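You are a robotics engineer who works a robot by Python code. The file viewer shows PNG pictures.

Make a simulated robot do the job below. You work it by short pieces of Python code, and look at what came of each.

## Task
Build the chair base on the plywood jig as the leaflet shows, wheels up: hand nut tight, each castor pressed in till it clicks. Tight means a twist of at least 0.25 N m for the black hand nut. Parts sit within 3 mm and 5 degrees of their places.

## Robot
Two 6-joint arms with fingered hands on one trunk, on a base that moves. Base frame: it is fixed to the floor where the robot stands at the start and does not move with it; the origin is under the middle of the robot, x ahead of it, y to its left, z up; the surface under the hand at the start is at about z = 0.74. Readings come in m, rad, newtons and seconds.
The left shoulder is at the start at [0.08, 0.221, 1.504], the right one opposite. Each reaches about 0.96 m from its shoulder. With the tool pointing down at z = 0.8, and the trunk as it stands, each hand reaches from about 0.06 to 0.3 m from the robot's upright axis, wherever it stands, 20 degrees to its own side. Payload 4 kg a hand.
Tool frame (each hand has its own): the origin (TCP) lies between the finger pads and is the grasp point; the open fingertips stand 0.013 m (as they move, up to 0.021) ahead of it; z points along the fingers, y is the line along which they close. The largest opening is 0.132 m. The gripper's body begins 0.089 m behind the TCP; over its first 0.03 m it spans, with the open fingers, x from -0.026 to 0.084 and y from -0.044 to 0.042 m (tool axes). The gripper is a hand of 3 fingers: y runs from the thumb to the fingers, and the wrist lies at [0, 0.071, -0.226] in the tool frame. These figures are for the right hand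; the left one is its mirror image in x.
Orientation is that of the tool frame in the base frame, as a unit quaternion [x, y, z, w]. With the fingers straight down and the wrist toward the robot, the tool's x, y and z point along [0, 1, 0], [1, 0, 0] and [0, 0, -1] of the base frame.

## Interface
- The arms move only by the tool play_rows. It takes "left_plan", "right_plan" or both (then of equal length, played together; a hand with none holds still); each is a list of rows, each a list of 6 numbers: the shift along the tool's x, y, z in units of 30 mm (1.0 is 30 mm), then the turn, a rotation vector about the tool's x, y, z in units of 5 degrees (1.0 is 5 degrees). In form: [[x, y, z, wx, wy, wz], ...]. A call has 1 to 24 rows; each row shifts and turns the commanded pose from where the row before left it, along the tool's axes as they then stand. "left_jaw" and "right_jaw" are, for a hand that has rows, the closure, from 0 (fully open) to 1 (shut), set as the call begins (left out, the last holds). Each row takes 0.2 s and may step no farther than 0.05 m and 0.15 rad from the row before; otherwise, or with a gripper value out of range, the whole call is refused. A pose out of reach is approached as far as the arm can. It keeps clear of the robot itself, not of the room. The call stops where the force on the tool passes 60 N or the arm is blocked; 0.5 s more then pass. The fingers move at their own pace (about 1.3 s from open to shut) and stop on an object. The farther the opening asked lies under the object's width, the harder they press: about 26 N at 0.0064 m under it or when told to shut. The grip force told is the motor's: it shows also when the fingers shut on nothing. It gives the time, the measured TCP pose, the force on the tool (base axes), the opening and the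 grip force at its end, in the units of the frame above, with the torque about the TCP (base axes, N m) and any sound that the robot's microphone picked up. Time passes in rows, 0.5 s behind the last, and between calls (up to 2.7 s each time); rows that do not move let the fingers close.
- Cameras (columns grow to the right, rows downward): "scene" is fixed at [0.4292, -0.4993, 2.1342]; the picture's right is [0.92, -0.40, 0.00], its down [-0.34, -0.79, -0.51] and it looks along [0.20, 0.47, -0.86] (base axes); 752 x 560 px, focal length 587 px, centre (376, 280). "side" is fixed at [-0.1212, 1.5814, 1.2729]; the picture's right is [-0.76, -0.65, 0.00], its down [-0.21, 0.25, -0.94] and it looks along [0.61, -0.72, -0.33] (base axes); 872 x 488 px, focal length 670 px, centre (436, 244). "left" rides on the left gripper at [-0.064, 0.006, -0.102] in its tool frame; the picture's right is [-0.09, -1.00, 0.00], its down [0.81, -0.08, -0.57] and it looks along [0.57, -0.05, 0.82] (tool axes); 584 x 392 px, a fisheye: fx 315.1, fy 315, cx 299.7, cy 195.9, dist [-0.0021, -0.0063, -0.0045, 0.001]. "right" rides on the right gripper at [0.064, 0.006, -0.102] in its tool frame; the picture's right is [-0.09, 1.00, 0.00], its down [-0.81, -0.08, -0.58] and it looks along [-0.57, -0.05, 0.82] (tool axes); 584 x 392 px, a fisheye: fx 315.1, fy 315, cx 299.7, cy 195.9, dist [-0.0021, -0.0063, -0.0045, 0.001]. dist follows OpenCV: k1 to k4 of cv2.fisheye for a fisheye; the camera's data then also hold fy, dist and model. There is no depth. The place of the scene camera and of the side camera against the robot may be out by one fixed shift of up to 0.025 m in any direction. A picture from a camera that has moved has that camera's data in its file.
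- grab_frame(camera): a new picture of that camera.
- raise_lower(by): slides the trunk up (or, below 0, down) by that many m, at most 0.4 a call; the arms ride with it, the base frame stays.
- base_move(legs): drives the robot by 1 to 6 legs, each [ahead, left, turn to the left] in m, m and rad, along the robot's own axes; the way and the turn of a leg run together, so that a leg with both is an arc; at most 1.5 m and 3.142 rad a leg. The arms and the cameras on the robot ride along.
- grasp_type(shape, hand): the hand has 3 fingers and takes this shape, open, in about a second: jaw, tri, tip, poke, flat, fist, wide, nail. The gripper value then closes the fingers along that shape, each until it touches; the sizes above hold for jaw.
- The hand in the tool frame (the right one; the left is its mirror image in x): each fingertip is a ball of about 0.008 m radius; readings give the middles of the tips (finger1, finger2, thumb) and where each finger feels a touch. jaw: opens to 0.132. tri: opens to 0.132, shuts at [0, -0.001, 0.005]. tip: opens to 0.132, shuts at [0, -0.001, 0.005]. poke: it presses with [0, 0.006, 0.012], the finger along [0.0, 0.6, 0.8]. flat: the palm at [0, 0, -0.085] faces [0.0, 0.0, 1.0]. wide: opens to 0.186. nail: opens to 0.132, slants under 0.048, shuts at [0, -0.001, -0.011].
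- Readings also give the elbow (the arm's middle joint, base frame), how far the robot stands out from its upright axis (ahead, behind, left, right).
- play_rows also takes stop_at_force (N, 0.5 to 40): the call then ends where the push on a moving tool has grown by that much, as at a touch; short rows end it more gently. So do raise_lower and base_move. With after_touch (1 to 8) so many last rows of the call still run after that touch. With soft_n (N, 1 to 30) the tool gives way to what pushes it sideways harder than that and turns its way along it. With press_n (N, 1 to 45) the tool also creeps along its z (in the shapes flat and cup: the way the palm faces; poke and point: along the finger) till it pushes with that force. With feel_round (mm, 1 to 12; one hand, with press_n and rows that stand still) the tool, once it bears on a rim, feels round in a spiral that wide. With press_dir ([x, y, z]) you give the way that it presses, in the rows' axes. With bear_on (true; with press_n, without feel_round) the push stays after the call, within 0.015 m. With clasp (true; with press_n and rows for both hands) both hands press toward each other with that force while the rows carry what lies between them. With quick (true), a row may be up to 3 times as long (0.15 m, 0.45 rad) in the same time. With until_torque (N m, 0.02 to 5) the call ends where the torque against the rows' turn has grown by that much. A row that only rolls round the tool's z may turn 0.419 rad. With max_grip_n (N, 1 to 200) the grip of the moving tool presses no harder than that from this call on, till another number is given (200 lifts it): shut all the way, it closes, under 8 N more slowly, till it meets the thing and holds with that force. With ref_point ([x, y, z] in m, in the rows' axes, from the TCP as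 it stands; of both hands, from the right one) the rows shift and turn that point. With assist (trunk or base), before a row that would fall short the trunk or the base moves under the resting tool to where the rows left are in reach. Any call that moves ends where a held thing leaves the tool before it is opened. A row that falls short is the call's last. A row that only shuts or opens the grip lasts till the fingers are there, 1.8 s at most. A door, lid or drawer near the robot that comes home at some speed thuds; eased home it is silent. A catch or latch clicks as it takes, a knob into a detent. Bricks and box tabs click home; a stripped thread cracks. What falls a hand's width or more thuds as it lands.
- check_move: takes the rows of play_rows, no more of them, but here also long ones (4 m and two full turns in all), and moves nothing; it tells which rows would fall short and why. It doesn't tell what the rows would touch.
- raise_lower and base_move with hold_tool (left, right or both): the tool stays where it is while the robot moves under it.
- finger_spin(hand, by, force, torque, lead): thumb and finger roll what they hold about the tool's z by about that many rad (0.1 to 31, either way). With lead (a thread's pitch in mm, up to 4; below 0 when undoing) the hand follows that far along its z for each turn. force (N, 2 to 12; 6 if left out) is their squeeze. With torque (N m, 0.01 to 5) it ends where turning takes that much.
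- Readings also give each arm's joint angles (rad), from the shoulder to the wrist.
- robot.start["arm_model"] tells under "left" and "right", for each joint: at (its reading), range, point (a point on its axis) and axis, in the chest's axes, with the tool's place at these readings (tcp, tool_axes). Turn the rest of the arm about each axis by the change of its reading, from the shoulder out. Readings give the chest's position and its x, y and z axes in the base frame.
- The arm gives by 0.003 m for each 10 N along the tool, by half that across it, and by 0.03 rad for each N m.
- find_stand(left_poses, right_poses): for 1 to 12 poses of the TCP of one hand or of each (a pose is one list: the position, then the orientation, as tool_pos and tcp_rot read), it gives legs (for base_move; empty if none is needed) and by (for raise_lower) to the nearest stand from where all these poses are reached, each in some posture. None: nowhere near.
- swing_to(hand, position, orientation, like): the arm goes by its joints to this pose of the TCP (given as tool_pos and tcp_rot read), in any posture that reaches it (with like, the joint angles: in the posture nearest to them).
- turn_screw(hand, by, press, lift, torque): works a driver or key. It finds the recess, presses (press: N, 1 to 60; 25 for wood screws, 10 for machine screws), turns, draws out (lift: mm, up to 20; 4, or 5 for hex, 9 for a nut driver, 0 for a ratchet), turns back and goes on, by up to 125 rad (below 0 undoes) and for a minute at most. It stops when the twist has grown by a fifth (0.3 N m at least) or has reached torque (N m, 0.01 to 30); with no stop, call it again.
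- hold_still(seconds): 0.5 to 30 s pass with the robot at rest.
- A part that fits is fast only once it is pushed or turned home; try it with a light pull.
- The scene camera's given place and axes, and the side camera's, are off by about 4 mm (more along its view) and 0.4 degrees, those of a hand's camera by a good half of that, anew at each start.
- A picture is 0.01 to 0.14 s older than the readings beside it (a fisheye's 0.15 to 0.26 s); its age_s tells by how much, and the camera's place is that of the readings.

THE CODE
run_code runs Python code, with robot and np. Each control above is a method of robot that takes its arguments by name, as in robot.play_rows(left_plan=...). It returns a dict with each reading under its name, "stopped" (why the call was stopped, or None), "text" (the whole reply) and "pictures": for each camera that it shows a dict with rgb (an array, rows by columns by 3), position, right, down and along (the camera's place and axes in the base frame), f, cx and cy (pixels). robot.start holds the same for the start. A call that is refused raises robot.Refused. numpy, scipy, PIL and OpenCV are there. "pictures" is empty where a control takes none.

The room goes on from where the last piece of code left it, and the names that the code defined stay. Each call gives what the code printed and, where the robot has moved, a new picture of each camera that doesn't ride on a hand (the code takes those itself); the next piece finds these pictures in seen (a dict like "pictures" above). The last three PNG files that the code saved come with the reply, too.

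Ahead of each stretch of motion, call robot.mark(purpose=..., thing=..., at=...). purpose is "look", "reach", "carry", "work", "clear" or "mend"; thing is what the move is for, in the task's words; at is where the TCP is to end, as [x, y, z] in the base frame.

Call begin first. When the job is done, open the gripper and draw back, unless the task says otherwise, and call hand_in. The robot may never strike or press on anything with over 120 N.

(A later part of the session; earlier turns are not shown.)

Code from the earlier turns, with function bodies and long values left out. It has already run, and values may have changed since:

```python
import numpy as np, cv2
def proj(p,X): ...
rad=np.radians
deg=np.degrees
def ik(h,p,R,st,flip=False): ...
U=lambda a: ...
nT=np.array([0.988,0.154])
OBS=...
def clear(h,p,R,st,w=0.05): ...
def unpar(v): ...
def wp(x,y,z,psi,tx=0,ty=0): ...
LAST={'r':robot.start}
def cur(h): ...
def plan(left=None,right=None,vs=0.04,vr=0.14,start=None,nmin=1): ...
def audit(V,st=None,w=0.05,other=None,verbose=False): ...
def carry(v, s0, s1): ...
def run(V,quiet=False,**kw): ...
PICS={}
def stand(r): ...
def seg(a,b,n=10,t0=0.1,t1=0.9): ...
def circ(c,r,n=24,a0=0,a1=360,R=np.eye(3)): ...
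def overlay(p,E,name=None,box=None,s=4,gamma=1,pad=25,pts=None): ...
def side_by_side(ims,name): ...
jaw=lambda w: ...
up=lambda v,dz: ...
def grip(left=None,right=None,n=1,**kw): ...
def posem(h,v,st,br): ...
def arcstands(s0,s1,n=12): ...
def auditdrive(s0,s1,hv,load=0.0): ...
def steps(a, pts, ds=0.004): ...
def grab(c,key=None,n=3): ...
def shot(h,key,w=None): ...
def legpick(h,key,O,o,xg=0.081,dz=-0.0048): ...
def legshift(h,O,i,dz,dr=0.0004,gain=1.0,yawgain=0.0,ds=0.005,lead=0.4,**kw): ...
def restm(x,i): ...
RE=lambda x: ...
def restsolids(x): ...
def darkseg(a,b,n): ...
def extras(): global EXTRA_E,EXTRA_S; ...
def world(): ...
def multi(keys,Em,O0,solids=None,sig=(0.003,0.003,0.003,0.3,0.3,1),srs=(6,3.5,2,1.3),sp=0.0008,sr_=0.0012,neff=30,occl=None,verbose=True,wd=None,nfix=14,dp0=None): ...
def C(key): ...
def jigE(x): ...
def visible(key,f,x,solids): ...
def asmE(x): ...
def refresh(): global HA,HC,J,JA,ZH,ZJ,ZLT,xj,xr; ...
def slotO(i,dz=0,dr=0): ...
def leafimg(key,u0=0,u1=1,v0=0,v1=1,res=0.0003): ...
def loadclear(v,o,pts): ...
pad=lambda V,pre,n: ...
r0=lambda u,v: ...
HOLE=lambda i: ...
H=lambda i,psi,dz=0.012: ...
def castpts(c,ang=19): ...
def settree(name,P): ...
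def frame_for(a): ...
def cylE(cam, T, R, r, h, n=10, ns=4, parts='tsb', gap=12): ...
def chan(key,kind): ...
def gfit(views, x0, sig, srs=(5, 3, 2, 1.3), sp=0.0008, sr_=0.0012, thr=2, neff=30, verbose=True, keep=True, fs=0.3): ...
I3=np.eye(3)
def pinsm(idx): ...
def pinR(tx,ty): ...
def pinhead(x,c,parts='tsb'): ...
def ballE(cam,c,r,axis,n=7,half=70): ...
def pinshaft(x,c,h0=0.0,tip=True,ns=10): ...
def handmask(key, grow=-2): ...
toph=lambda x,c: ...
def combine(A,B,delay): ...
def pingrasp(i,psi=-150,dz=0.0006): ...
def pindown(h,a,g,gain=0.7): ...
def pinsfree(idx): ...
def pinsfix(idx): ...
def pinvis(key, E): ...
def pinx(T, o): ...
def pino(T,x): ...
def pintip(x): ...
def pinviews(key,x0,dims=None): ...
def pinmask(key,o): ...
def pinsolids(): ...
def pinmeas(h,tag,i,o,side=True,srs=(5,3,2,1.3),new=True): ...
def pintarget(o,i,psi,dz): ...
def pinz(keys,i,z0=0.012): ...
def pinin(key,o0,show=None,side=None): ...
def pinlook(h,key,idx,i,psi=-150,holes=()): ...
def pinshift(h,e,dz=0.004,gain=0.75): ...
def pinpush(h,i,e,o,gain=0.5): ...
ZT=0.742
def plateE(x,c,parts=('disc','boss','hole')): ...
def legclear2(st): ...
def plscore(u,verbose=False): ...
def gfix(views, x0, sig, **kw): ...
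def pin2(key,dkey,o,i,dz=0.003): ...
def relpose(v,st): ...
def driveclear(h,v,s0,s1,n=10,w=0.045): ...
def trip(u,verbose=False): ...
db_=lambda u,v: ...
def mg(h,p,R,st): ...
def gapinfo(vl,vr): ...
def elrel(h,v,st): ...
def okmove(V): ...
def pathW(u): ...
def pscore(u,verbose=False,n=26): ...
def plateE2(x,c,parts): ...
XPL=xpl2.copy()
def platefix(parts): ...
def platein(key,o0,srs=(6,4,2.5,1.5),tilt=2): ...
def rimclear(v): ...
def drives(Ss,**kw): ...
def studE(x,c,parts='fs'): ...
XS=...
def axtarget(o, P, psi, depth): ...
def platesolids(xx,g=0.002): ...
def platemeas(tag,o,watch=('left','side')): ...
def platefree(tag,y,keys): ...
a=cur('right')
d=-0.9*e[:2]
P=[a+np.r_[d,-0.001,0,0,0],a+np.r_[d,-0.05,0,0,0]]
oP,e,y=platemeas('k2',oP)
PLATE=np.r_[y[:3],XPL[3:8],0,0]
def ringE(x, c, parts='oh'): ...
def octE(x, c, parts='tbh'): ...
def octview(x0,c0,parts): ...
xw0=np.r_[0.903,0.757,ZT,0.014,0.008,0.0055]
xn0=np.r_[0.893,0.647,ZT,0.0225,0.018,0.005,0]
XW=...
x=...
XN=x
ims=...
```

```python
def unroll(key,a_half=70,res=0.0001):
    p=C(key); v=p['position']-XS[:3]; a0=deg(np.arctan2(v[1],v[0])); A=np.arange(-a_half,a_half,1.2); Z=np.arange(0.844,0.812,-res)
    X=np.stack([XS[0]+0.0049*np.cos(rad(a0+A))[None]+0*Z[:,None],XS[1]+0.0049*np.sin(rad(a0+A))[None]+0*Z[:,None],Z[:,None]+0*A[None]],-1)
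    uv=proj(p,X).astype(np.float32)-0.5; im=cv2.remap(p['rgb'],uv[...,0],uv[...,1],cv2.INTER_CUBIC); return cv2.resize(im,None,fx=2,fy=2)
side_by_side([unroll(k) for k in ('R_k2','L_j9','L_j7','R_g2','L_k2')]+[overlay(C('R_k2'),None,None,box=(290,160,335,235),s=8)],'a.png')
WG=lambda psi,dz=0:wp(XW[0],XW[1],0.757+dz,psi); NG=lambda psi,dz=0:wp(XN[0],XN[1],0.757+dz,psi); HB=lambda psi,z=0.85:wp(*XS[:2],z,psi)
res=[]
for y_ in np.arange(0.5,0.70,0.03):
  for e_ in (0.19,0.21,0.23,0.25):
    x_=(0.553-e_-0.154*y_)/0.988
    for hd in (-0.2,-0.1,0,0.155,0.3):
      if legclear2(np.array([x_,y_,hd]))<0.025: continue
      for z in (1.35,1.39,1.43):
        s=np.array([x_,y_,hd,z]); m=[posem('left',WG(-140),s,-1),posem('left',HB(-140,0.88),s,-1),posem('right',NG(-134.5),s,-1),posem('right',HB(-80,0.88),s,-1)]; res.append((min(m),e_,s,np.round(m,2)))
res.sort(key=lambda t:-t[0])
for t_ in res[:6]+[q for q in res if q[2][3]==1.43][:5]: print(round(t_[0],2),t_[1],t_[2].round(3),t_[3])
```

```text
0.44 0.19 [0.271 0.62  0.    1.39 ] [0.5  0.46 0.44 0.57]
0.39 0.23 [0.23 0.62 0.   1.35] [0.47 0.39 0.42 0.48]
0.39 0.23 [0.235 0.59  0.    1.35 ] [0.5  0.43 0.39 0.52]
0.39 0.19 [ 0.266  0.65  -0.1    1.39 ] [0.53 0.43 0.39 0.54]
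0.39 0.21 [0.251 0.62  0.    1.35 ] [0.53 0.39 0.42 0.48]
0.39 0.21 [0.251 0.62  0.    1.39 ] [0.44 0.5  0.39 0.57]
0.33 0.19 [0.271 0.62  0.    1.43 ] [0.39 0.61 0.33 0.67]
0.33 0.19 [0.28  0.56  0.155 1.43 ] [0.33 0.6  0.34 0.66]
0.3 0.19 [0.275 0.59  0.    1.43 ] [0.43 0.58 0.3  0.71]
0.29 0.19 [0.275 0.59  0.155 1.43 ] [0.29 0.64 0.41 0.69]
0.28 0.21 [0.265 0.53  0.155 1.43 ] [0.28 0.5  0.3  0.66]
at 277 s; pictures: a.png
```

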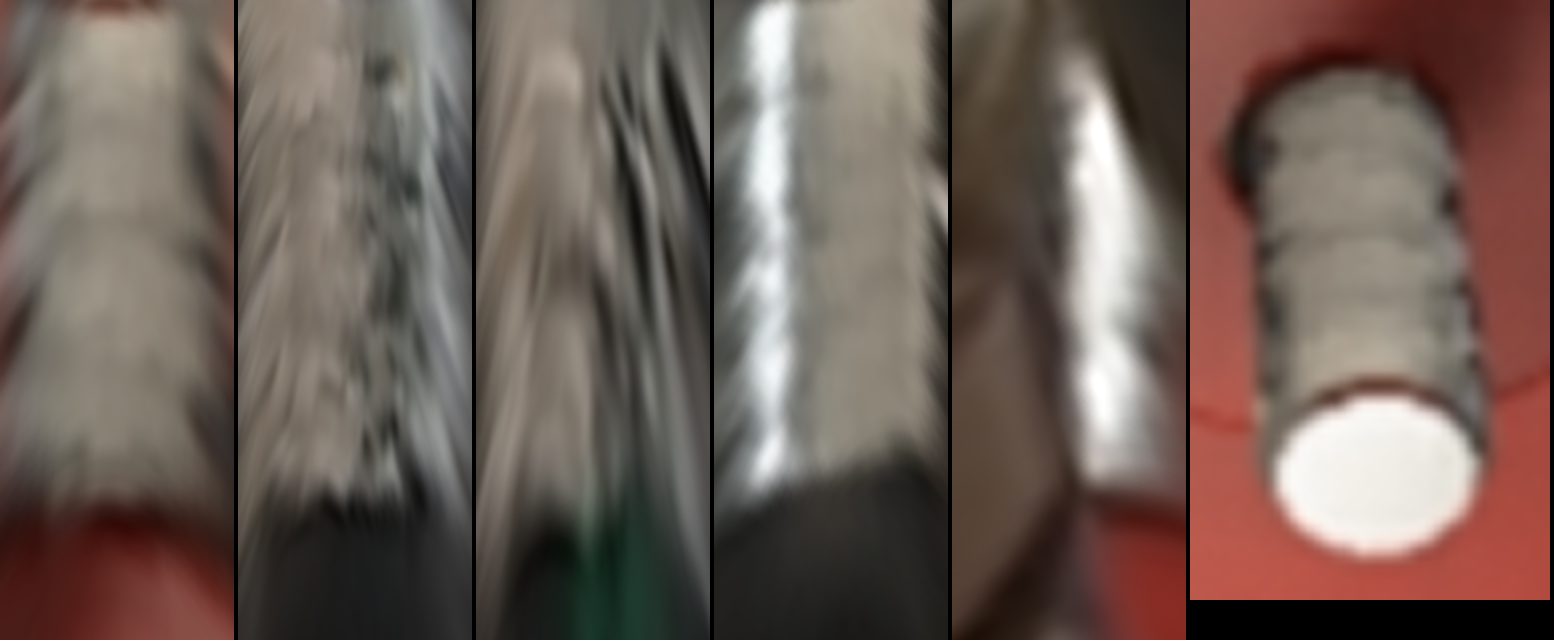

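```python
NS=np.array([0.268,0.61,0.0,1.43])
for psi in (-160,-145,-130,-115,-100): print('L washer',psi,round(posem('left',WG(psi),NS,-1),2),clear('left',*unpar(WG(psi)),NS,0.04),clear('left',*unpar(WG(psi,0.08)),NS,0.04)[0].round(3))
for psi in (-134.5,-89.5): print('R nut',psi,round(posem('right',NG(psi),NS,-1),2),clear('right',*unpar(NG(psi)),NS,0.055),clear('right',*unpar(NG(psi,0.08)),NS,0.055))
for psi in (-134.5,-179.5): print('L nut',psi,round(posem('left',NG(psi),NS,-1),2),clear('left',*unpar(NG(psi)),NS,0.055))
for h in ('left','right'): print(h,'at hub',[(psi,round(posem(h,HB(psi,0.85),NS,-1),2)) for psi in range(-200,30,15)])
st=stand(LAST['r']); aR=cur('right')
wR=carry(wp(0.79,0.50,0.87,-140),NS,st); print(wR)
V=plan(right=[up(aR,0.04),wp(0.66,0.77,0.885,-98),wR],vs=0.04); audit(V,w=0.05); print(okmove(V))
auditdrive(st,NS,{'left':cur('left'),'right':wR}); print(carry(cur('left'),st,NS))
for k in ('green','yellow','holder'): print(k,OBS[k].min(0).round(3),OBS[k].max(0).round(3))
```

```text
L washer -160 0.45 (np.float64(0.01374954852116523), 'green') 0.014
L washer -145 0.41 (np.float64(0.01374954852116523), 'green') 0.014
L washer -130 0.35 (np.float64(0.01374954852116523), 'green') 0.014
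L washer -115 0.27 (np.float64(0.01374954852116523), 'green') 0.014
L washer -100 0.13 (np.float64(0.01374954852116523), 'green') 0.014
R nut -134.5 0.31 (np.float64(0.020822254009545356), 'holder') (np.float64(0.03388571510904759), 'holder')
R nut -89.5 -1 (np.float64(0.02881917723713605), 'leafC') (np.float64(0.043189487817769955), 'green')
L nut -134.5 0.23 (np.float64(0.020822254009545356), 'holder')
L nut -179.5 0.41 (np.float64(0.019826952963509024), 'holder')
left at hub [(-200, -1), (-185, -1), (-170, np.float64(0.15)), (-155, np.float64(0.5)), (-140, np.float64(0.7)), (-125, np.float64(0.53)), (-110, np.float64(0.35)), (-95, np.float64(0.18)), (-80, np.float64(0.02)), (-65, np.float64(-0.12)), (-50, np.float64(-0.25)), (-35, np.float64(-0.35)), (-20, np.float64(-0.42)), (-5, np.float64(-0.45)), (10, -1), (25, -1)]
right at hub [(-200, -1), (-185, -1), (-170, -1), (-155, -1), (-140, -1), (-125, -1), (-110, np.float64(0.21)), (-95, np.float64(0.53)), (-80, np.float64(0.7)), (-65, np.float64(0.61)), (-50, np.float64(0.46)), (-35, np.float64(0.32)), (-20, np.float64(0.19)), (-5, np.float64(0.07)), (10, np.float64(-0.02)), (25, np.float64(-0.08))]
[   0.6856    0.6876    0.8701 -128.5451    0.        0.    ]
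right: 9 rows, joint margin 0.41 (row 9, joint 5), max step 0.11, clear 0.221 green (row 5), end q [-0.17  0.04  1.78  0.36 -1.21  2.59]
   arm gap 0.116 (row 2)
(True, 'every row is in reach')
left drive clear (np.float64(0.15416576103037344), 'holder') tcp to obstacles 0.188
right drive clear (np.float64(0.0845504573173258), 'leafD') tcp to obstacles 0.156
  base to table leg 0.009 edge 0.194
[   0.7885    0.8648    0.8736 -154.6875   -0.0511   -0.2511]
green [0.969 0.701 0.797] [1.025 0.753 0.972]
yellow [0.986 0.79  0.797] [1.02  0.824 0.943]
holder [0.96  0.665 0.744] [1.038 0.869 0.817]
at 277 s; pictures: scene, side
```

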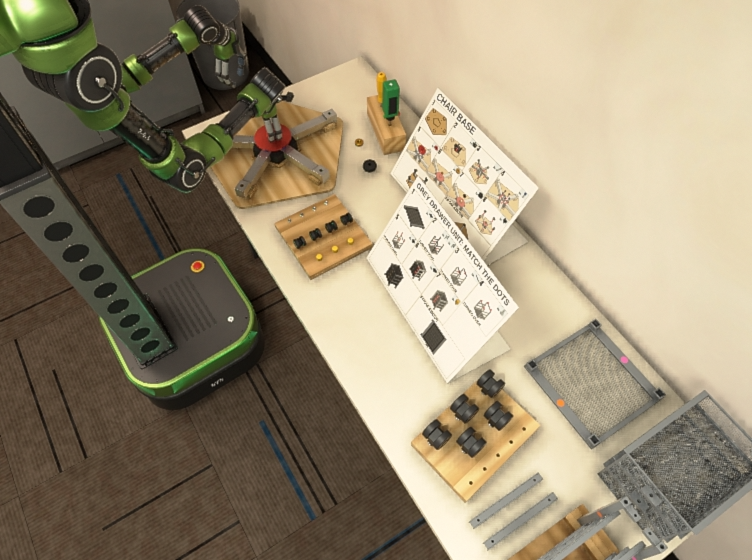

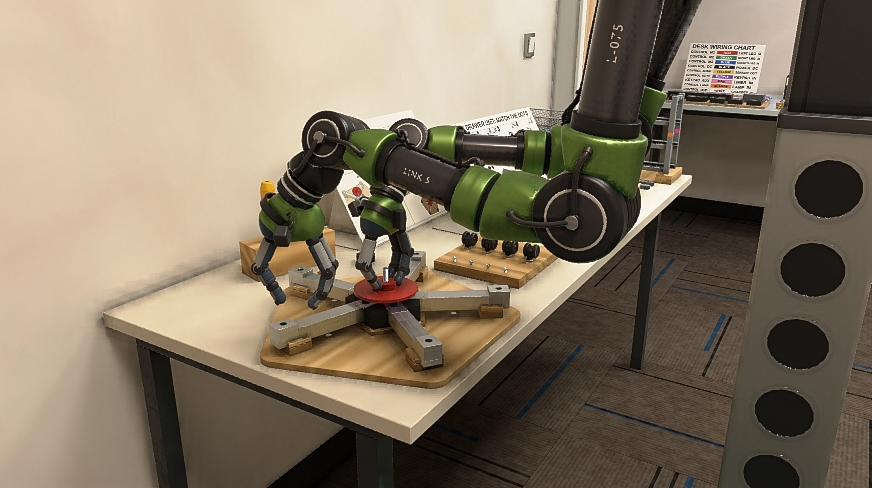

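```python
print(cur('left'),cur('right'),stand(LAST['r']))
```

```text
[   0.6117    1.0448    0.8737 -143.2326   -0.0002   -0.2562] [  0.651    0.8271   0.8209 -88.1667   0.1292  -0.9146] [0.1522 0.6917 0.1999 1.4301]
at 277 s; pictures: none, as the robot has not moved
```

```python
from PIL import Image
for cam in ('scene','side','right'):
    r=robot.grab_frame(camera=cam); im=r['pictures'][cam]['rgb']; Image.fromarray(im).resize((im.shape[1]*3//2,im.shape[0]*3//2),Image.LANCZOS).save(f'/tmp/n_{cam}.png')
print(r['text'])
```

```text
taken
at 277 s; pictures: n_scene.png, n_side.png, n_right.png
```

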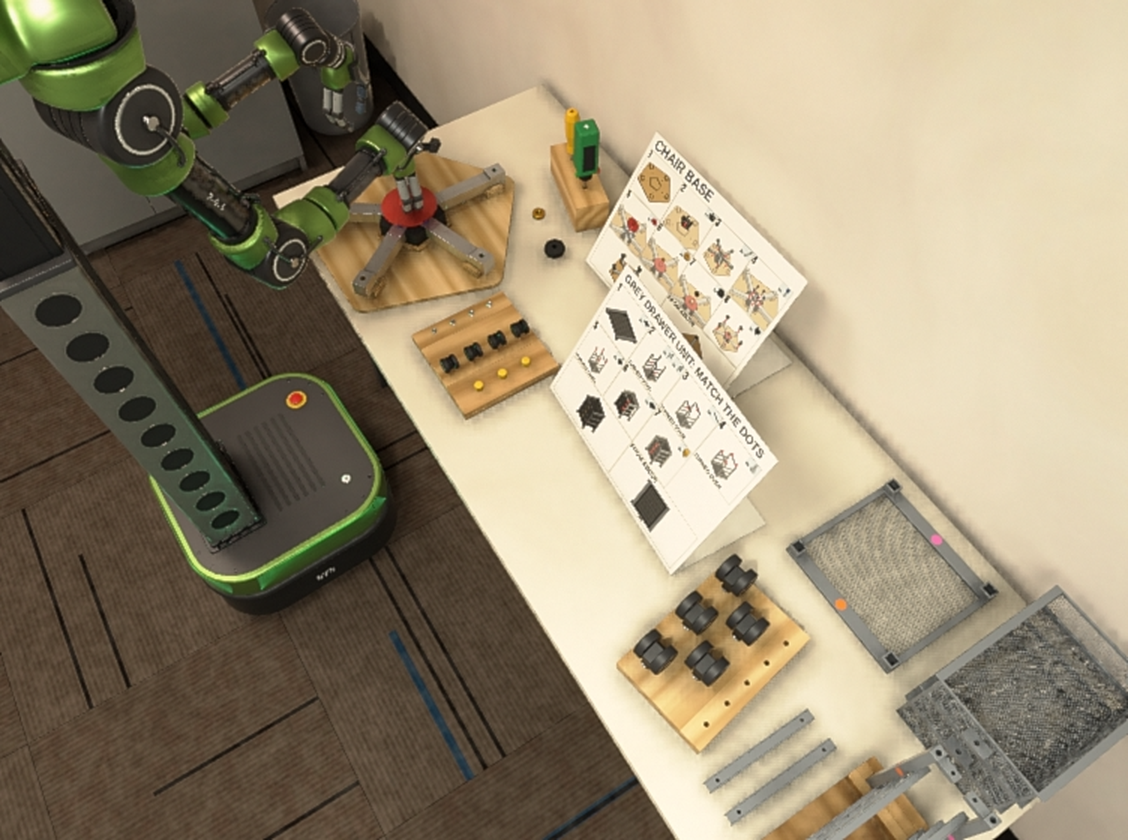

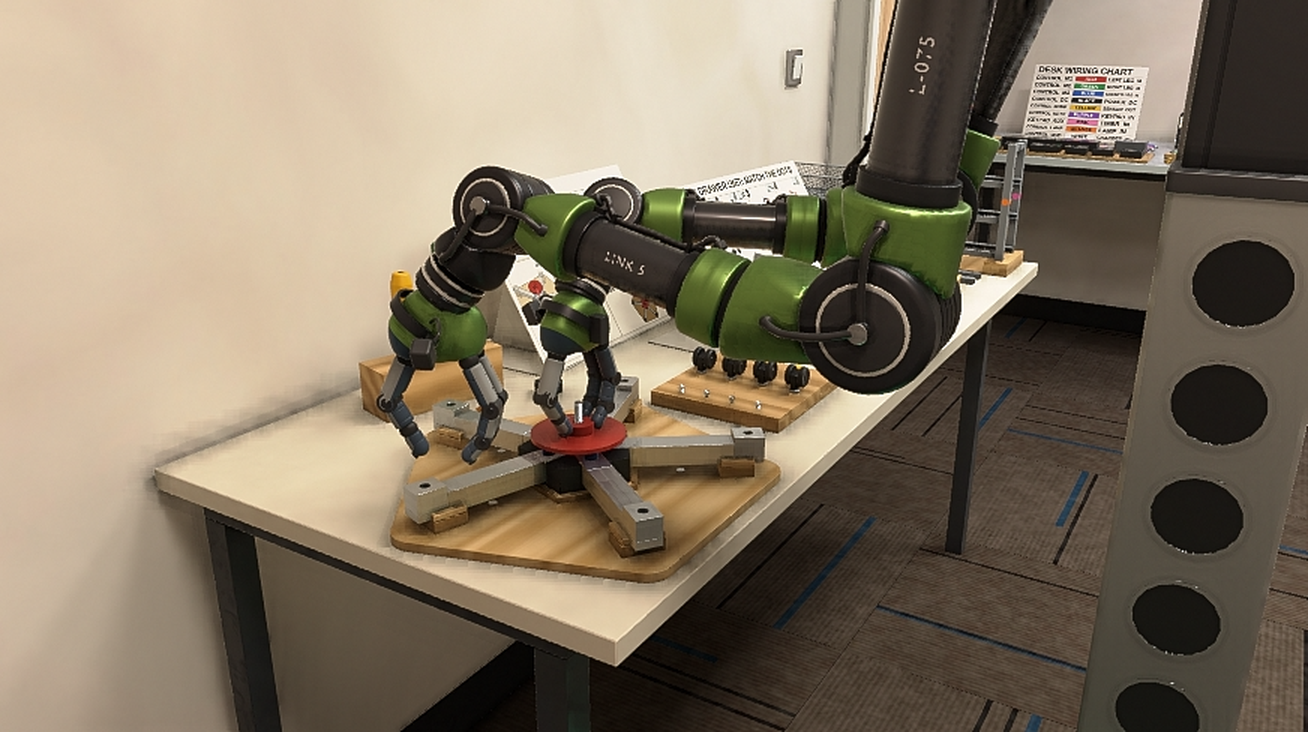

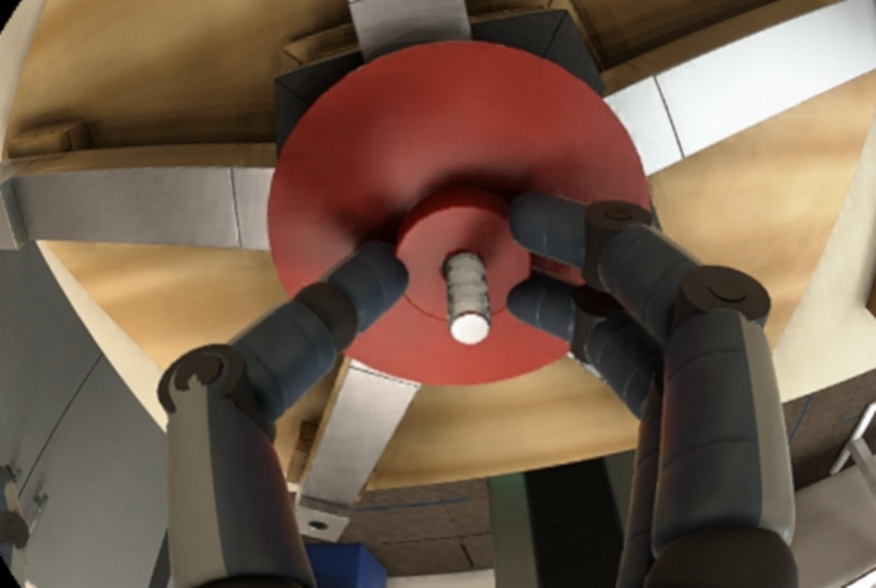

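```python
s0=stand(LAST['r']); a=cur('right')
wR=wp(0.686,0.688,0.87,-128.5)
V=plan(right=[up(a,0.04),wp(0.66,0.77,0.885,-98),wR],vs=0.03); audit(V); print(okmove(V))
for NS in ([0.268,0.61,0.0,1.43],[0.268,0.59,0.0,1.43],[0.27,0.58,0.05,1.43],[0.27,0.58,0.1,1.43],[0.265,0.60,0.05,1.43]):
    NS=np.array(NS)
    print(NS,'leg',round(min(legclear2(s) for s in arcstands(s0,NS,20)),3),'edge',round(0.553-nT@NS[:2],3),carry(cur('left'),s0,NS).round(3),carry(wR,s0,NS).round(3))
    for h,v in (('left',WG(-145)),('left',WG(-160)),('right',NG(-134.5)),('right',NG(-89.5)),('left',HB(-120)),('left',HB(-150)),('right',HB(-110)),('right',HB(-65)),('right',HB(-20))):
        s=ik(h,*unpar(v),NS); print('   ',h,v[:4].round(3),round(mg(h,*unpar(v),NS),2),None if s is None else s[0].round(2),np.round(clear(h,*unpar(v),NS,0.04)[0],3),clear(h,*unpar(v),NS,0.04)[1])
```

```text
right: 10 rows, joint margin 0.41 (row 10, joint 5), max step 0.08, clear 0.221 green (row 6), end q [-0.17  0.04  1.78  0.36 -1.21  2.59]
   arm gap 0.117 (row 2)
(True, 'every row is in reach')
[0.268 0.61  0.    1.43 ] leg 0.008 edge 0.194 [   0.788    0.865    0.874 -154.687   -0.051   -0.251] [   0.79     0.5      0.87  -139.955    0.       0.   ]
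    left [   0.904    0.753    0.757 -145.   ] 0.41 [-0.23  0.41  0.93 -0.64 -0.94 -2.02] 0.014 green
    left [   0.904    0.753    0.757 -160.   ] 0.45 [-0.21  0.37  1.   -0.49 -0.81 -2.35] 0.014 green
    right [   0.895    0.643    0.757 -134.5  ] 0.31 [-0.39  0.52  0.76  0.42 -0.67  2.48] 0.025 holder
    right [  0.895   0.643   0.757 -89.5  ] -1 None 0.032 leafC
    left [   0.652    0.824    0.85  -120.   ] 0.47 [-0.25 -0.28  2.03 -0.67 -1.54 -1.9 ] 0.275 green
    left [   0.652    0.824    0.85  -150.   ] 0.61 [-0.17 -0.37  2.1  -0.46 -1.2  -2.39] 0.275 green
    right [   0.652    0.824    0.85  -110.   ] 0.21 [-0.92  0.22  1.49  0.22 -1.05  2.8 ] 0.24 green
    right [  0.652   0.824   0.85  -65.   ] 0.61 [-0.84  0.32  1.35  0.64 -1.4   1.95] 0.248 green
    right [  0.652   0.824   0.85  -20.   ] 0.19 [-0.84  0.49  1.09  0.66 -1.82  1.27] 0.218 green
[0.268 0.59  0.    1.43 ] leg 0.015 edge 0.197 [   0.788    0.845    0.874 -154.687   -0.051   -0.251] [   0.79     0.48     0.87  -139.955    0.       0.   ]
    left [   0.904    0.753    0.757 -145.   ] 0.42 [-0.2   0.4   0.96 -0.62 -0.93 -2.07] 0.014 green
    left [   0.904    0.753    0.757 -160.   ] 0.46 [-0.17  0.36  1.02 -0.46 -0.8  -2.4 ] 0.014 green
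    right [   0.895    0.643    0.757 -134.5  ] 0.27 [-0.42  0.56  0.69  0.41 -0.63  2.51] 0.025 holder
    right [  0.895   0.643   0.757 -89.5  ] -1 None 0.032 leafC
    left [   0.652    0.824    0.85  -120.   ] 0.52 [-0.18 -0.29  2.04 -0.65 -1.49 -1.95] 0.275 green
    left [   0.652    0.824    0.85  -150.   ] 0.53 [-0.09 -0.37  2.1  -0.42 -1.16 -2.47] 0.275 green
    right [   0.652    0.824    0.85  -110.   ] 0.18 [-0.95  0.26  1.43  0.21 -1.02  2.82] 0.24 green
    right [  0.652   0.824   0.85  -65.   ] 0.62 [-0.86  0.36  1.28  0.64 -1.36  1.95] 0.248 green
    right [  0.652   0.824   0.85  -20.   ] 0.23 [-0.86  0.55  1.    0.66 -1.78  1.27] 0.218 green
[0.27 0.58 0.05 1.43] leg 0.019 edge 0.197 [   0.777    0.86     0.874 -151.823   -0.039   -0.253] [   0.797    0.497    0.87  -137.09     0.       0.   ]
    left [   0.904    0.753    0.757 -145.   ] 0.4 [-0.23  0.43  0.91 -0.62 -0.91 -2.07] 0.014 green
    left [   0.904    0.753    0.757 -160.   ] 0.44 [-0.2   0.39  0.98 -0.45 -0.78 -2.41] 0.014 green
    right [   0.895    0.643    0.757 -134.5  ] 0.31 [-0.39  0.51  0.77  0.38 -0.65  2.56] 0.025 holder
    right [  0.895   0.643   0.757 -89.5  ] -1 None 0.032 leafC
    left [   0.652    0.824    0.85  -120.   ] 0.53 [-0.2  -0.27  2.02 -0.64 -1.48 -1.97] 0.275 green
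    left [   0.652    0.824    0.85  -150.   ] 0.5 [-0.11 -0.35  2.08 -0.4  -1.16 -2.5 ] 0.275 green
    right [   0.652    0.824    0.85  -110.   ] 0.15 [-0.92  0.25  1.44  0.19 -1.02  2.85] 0.24 green
    right [  0.652   0.824   0.85  -65.   ] 0.63 [-0.84  0.35  1.3   0.63 -1.35  1.98] 0.248 green
    right [  0.652   0.824   0.85  -20.   ] 0.24 [-0.83  0.53  1.02  0.67 -1.77  1.3 ] 0.218 green
[0.27 0.58 0.1  1.43] leg 0.021 edge 0.197 [   0.762    0.885    0.874 -148.958   -0.026   -0.255] [   0.801    0.523    0.87  -134.225    0.       0.   ]
    left [   0.904    0.753    0.757 -145.   ] 0.35 [-0.28  0.47  0.84 -0.63 -0.88 -2.05] 0.014 green
    left [   0.904    0.753    0.757 -160.   ] 0.4 [-0.25  0.43  0.91 -0.47 -0.76 -2.39] 0.014 green
    right [   0.895    0.643    0.757 -134.5  ] 0.36 [-0.34  0.46  0.86  0.36 -0.68  2.58] 0.025 holder
    right [  0.895   0.643   0.757 -89.5  ] 0.15 [-0.27  0.67  0.49  0.78 -1.03  1.56] 0.032 leafC
    left [   0.652    0.824    0.85  -120.   ] 0.52 [-0.25 -0.24  2.   -0.65 -1.48 -1.97] 0.275 green
    left [   0.652    0.824    0.85  -150.   ] 0.51 [-0.17 -0.32  2.06 -0.4  -1.17 -2.5 ] 0.275 green
    right [   0.652    0.824    0.85  -110.   ] 0.13 [-0.89  0.23  1.48  0.17 -1.03  2.87] 0.24 green
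    right [  0.652   0.824   0.85  -65.   ] 0.65 [-0.8   0.32  1.35  0.63 -1.36  2.  ] 0.248 green
    right [  0.652   0.824   0.85  -20.   ] 0.22 [-0.79  0.49  1.08  0.67 -1.78  1.32] 0.218 green
[0.265 0.6   0.05  1.43 ] leg 0.014 edge 0.199 [   0.772    0.88     0.874 -151.823   -0.039   -0.253] [   0.792    0.517    0.87  -137.09     0.       0.   ]
    left [   0.904    0.753    0.757 -145.   ] 0.36 [-0.27  0.46  0.85 -0.64 -0.91 -2.02] 0.014 green
    left [   0.904    0.753    0.757 -160.   ] 0.41 [-0.24  0.42  0.93 -0.49 -0.78 -2.36] 0.014 green
    right [   0.895    0.643    0.757 -134.5  ] 0.33 [-0.35  0.5   0.8   0.4  -0.68  2.52] 0.025 holder
    right [  0.895   0.643   0.757 -89.5  ] -1 None 0.032 leafC
    left [   0.652    0.824    0.85  -120.   ] 0.49 [-0.27 -0.25  2.   -0.66 -1.52 -1.93] 0.275 green
    left [   0.652    0.824    0.85  -150.   ] 0.57 [-0.19 -0.33  2.07 -0.44 -1.19 -2.43] 0.275 green
    right [   0.652    0.824    0.85  -110.   ] 0.18 [-0.89  0.22  1.49  0.21 -1.04  2.82] 0.24 green
    right [  0.652   0.824   0.85  -65.   ] 0.62 [-0.81  0.32  1.35  0.64 -1.39  1.96] 0.248 green
    right [  0.652   0.824   0.85  -20.   ] 0.2 [-0.8   0.49  1.09  0.67 -1.81  1.29] 0.218 green
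at 277 s; pictures: scene, side
```

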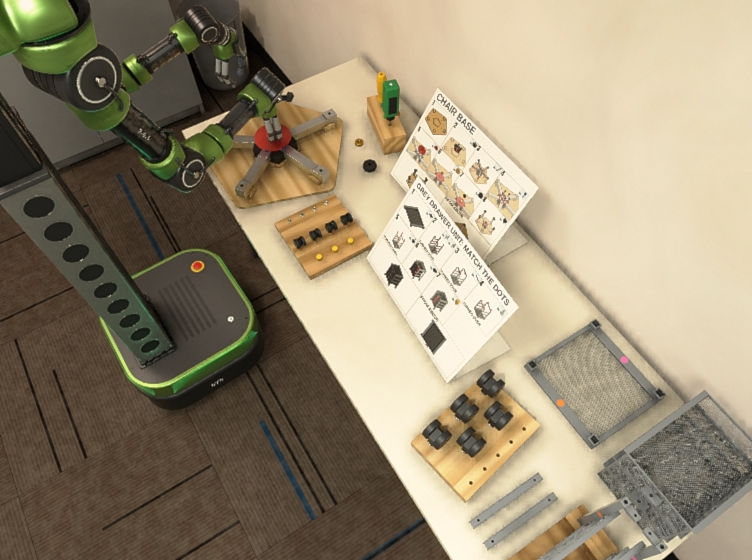

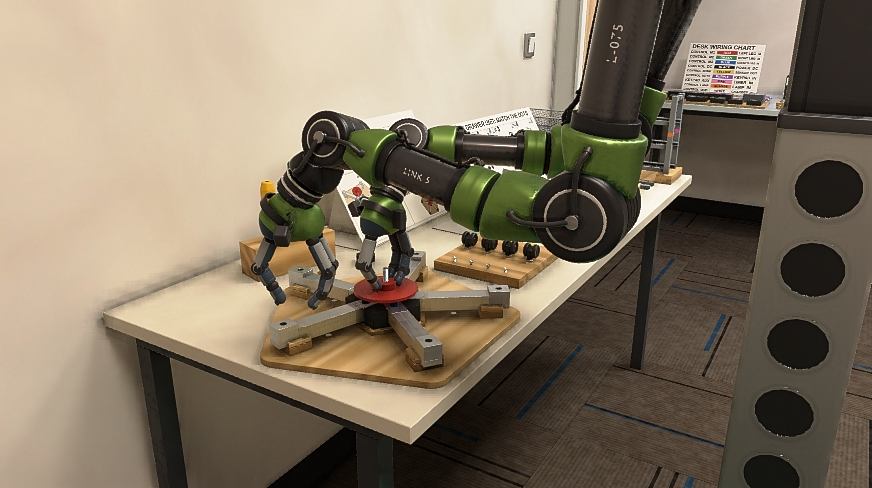

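```python
robot.mark(purpose='clear',thing='red plate',at=[float(x) for x in wR[:3]])
r=grip(right=jaw(0.052),n=1)
a=cur('right')
V=plan(right=[up(a,0.04),wp(0.66,0.77,0.885,-98),wR],vs=0.03); ok=okmove(V); print(ok)
if ok[0]: r=run(V)
```

```text
right [  0.6506   0.8261   0.8217 -88.1667   0.1274  -0.8001] F [0.0, -0.2, 1.3] T [0.07, -0.01, 0.02] w 0.0544 g 0.1
  stand [0.1515 0.6917 0.1999 1.4302] t 278.5 ["right joints allow a turn about the tool's z of: [0.698, -1.571]", 'right_touch: [-, -, [0.0, -0.0401, 0.0136]]']
  tips [[0.0124, 0.0338, 0.0049], [-0.0116, 0.034, 0.0051], [0.0001, -0.0368, 0.0039]]
(True, 'every row is in reach')
right [   0.6875    0.6902    0.8683 -128.2827    0.2209    0.2871] F [-1.0, 0.5, -0.4] T [-0.01, -0.01, 0.0] w 0.0524 g 0.1
  stand [0.1517 0.6914 0.1999 1.4302] t 281.0 ["right joints allow a turn about the tool's z of: [0.349, -1.396]"]
at 281 s; pictures: scene, side
```

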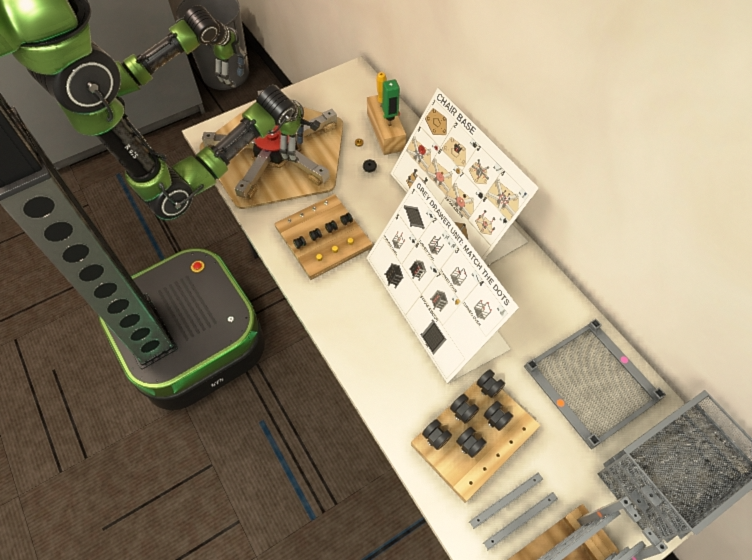

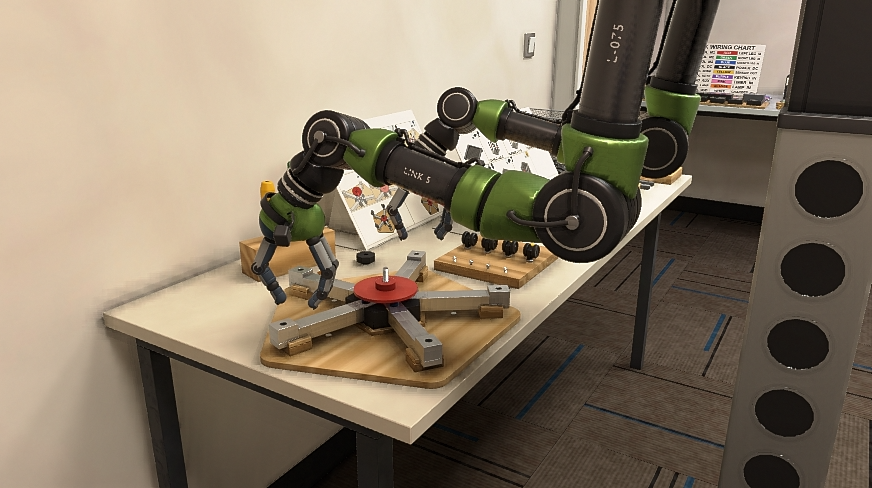

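```python
grab('side','S_j0'); shot('left','L_j0'); shot('right','R_j0'); grab('scene','C_j0')
print(XPL,PLATE if not hasattr(PLATE,'keys') else PLATE)
side_by_side([cv2.resize(PICS['L_j0']['rgb'],None,fx=1.4,fy=1.4),cv2.resize(PICS['R_j0']['rgb'],None,fx=1.4,fy=1.4)],'/tmp/a.png')
overlay(C('S_j0'),None,'/tmp/b.png',box=(320,240,460,340),s=7)
s0=stand(LAST['r']); print(legclear2(s0))
for path in ([[0.27,0.58,0.06,1.43]],[[0.19,0.62,0.12,1.43],[0.27,0.58,0.06,1.43]],[[0.27,0.575,0.08,1.43]],[[0.27,0.57,0.06,1.43]]):
    s=s0; o=[]
    for S in path:
        S=np.array(S); o+=[legclear2(x) for x in arcstands(s,S,12)]; s=S
    print(np.round(o,3))
NS=np.array([0.27,0.575,0.07,1.43])
for h in ('left','right'): print(h,driveclear(h,cur(h),s0,NS),[carry(cur(h),s0,s)[:2].round(3).tolist() for s in arcstands(s0,NS,5)])
```

```text
[1.1245 0.0246 0.7422 0.0555 0.0048 0.0174 0.0169 0.0055] [0.652  0.8251 0.8021 0.0555 0.0048 0.0174 0.0169 0.0055 0.     0.    ]
0.046923839394494724
[0.047 0.037 0.029 0.023 0.02  0.02  0.022 0.027 0.035 0.044 0.055 0.068]
[0.047 0.044 0.042 0.04  0.039 0.038 0.038 0.039 0.041 0.043 0.045 0.048 0.048 0.047 0.046 0.046 0.047 0.048 0.05  0.053 0.056 0.059 0.063 0.068]
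[0.047 0.038 0.03  0.025 0.022 0.022 0.025 0.03  0.037 0.046 0.057 0.069]
[0.047 0.037 0.03  0.025 0.023 0.023 0.027 0.033 0.042 0.052 0.064 0.078]
left (np.float64(0.17350785591629087), 'yellow') [[0.61, 1.044], [0.652, 1.001], [0.693, 0.957], [0.732, 0.912], [0.77, 0.865]]
right (np.float64(0.08478365706627605), 'leafD') [[0.688, 0.69], [0.718, 0.645], [0.747, 0.599], [0.775, 0.552], [0.801, 0.504]]
at 281 s; pictures: a.png, b.png
```

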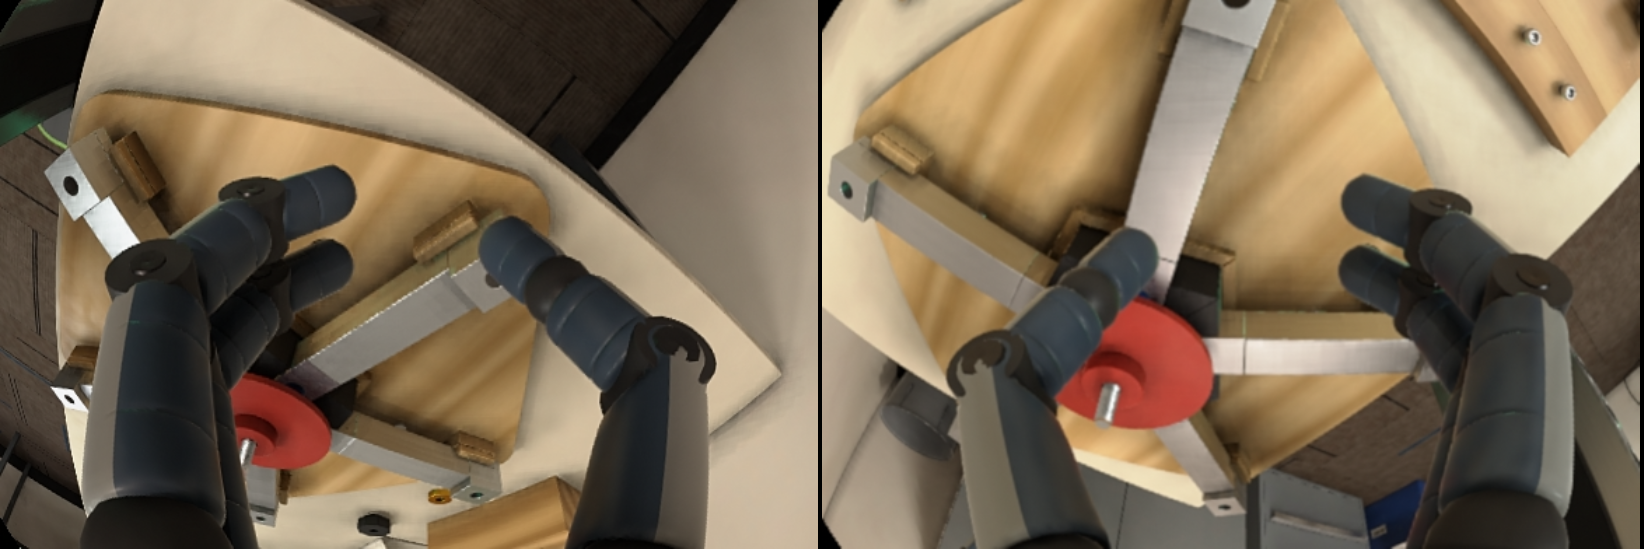

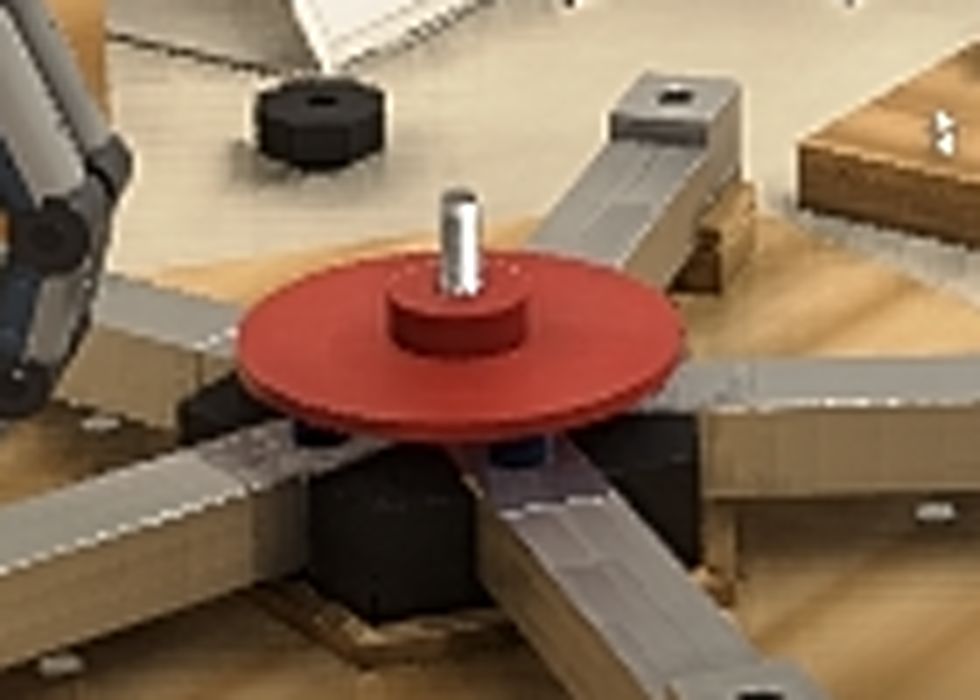

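```python
NS=np.array([0.27,0.58,0.06,1.43])
robot.mark(purpose='reach',thing='brass washer',at=[float(XW[0]),float(XW[1]),0.757])
r=drives([np.array([0.19,0.62,0.12,1.43]),NS])
print(r['stopped'],cur('left'),cur('right'))
```

```text
left [   0.7723    0.867     0.8756 -151.1809   -0.0763   -0.3542] F [-0.9, 0.4, -0.1] T [0.0, 0.03, 0.01] w 0.0336 g 0.0
right [   0.7984    0.5054    0.8679 -136.2618    0.3007    0.1207] F [-0.3, -0.3, 0.2] T [-0.05, -0.02, 0.01] w 0.0524 g 0.0
  stand [0.2689 0.582  0.0596 1.4318] t 283.7 []
None [   0.7723    0.867     0.8756 -151.1809   -0.0763   -0.3542] [   0.7984    0.5054    0.8679 -136.2618    0.3007    0.1207]
at 284 s; pictures: scene, side
```

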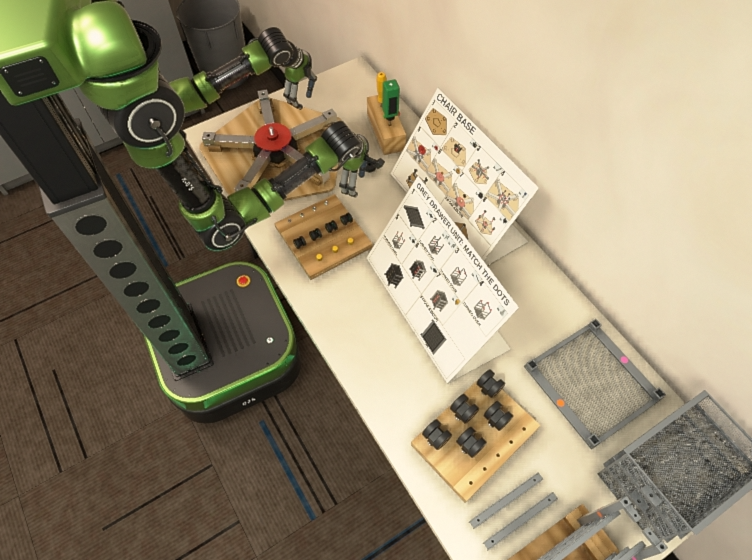

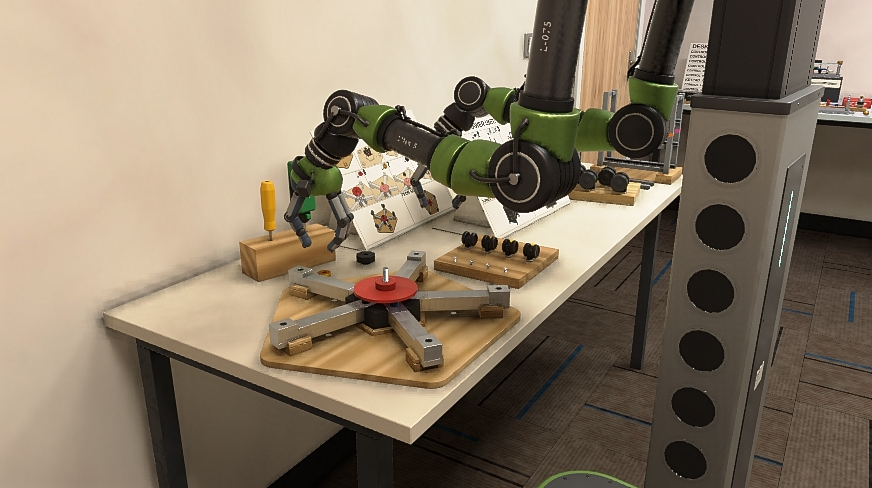

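```python
shot('left','L_j1'); shot('right','R_j1'); grab('side','S_j1'); grab('scene','C_j1')
for k in ('L_j1','R_j1'):
    p=C(k); E=np.vstack([ringE(XW,p['position']),octE(XN,p['position'])]); G=OBS['green'][::7]
    overlay(p,np.vstack([E,np.c_[G,0*G]]),f'/tmp/{k}.png',box=(0,0,584,392),s=2)
print(XW,XN); print(OBS['green'].min(0),OBS['green'].max(0),OBS['holder'].min(0),OBS['holder'].max(0))
overlay(C('C_j1'),None,'/tmp/c.png',box=(300,50,440,200),s=6)
```

```text
[0.9036 0.7531 0.7417 0.0131 0.0072 0.005 ] [ 0.8946  0.6429  0.7457  0.0213  0.0143  0.0047 22.9844]
[0.9688 0.7009 0.797 ] [1.0252 0.7531 0.972 ] [0.9596 0.665  0.744 ] [1.0384 0.869  0.817 ]
at 284 s; pictures: L_j1.png, R_j1.png, c.png
```

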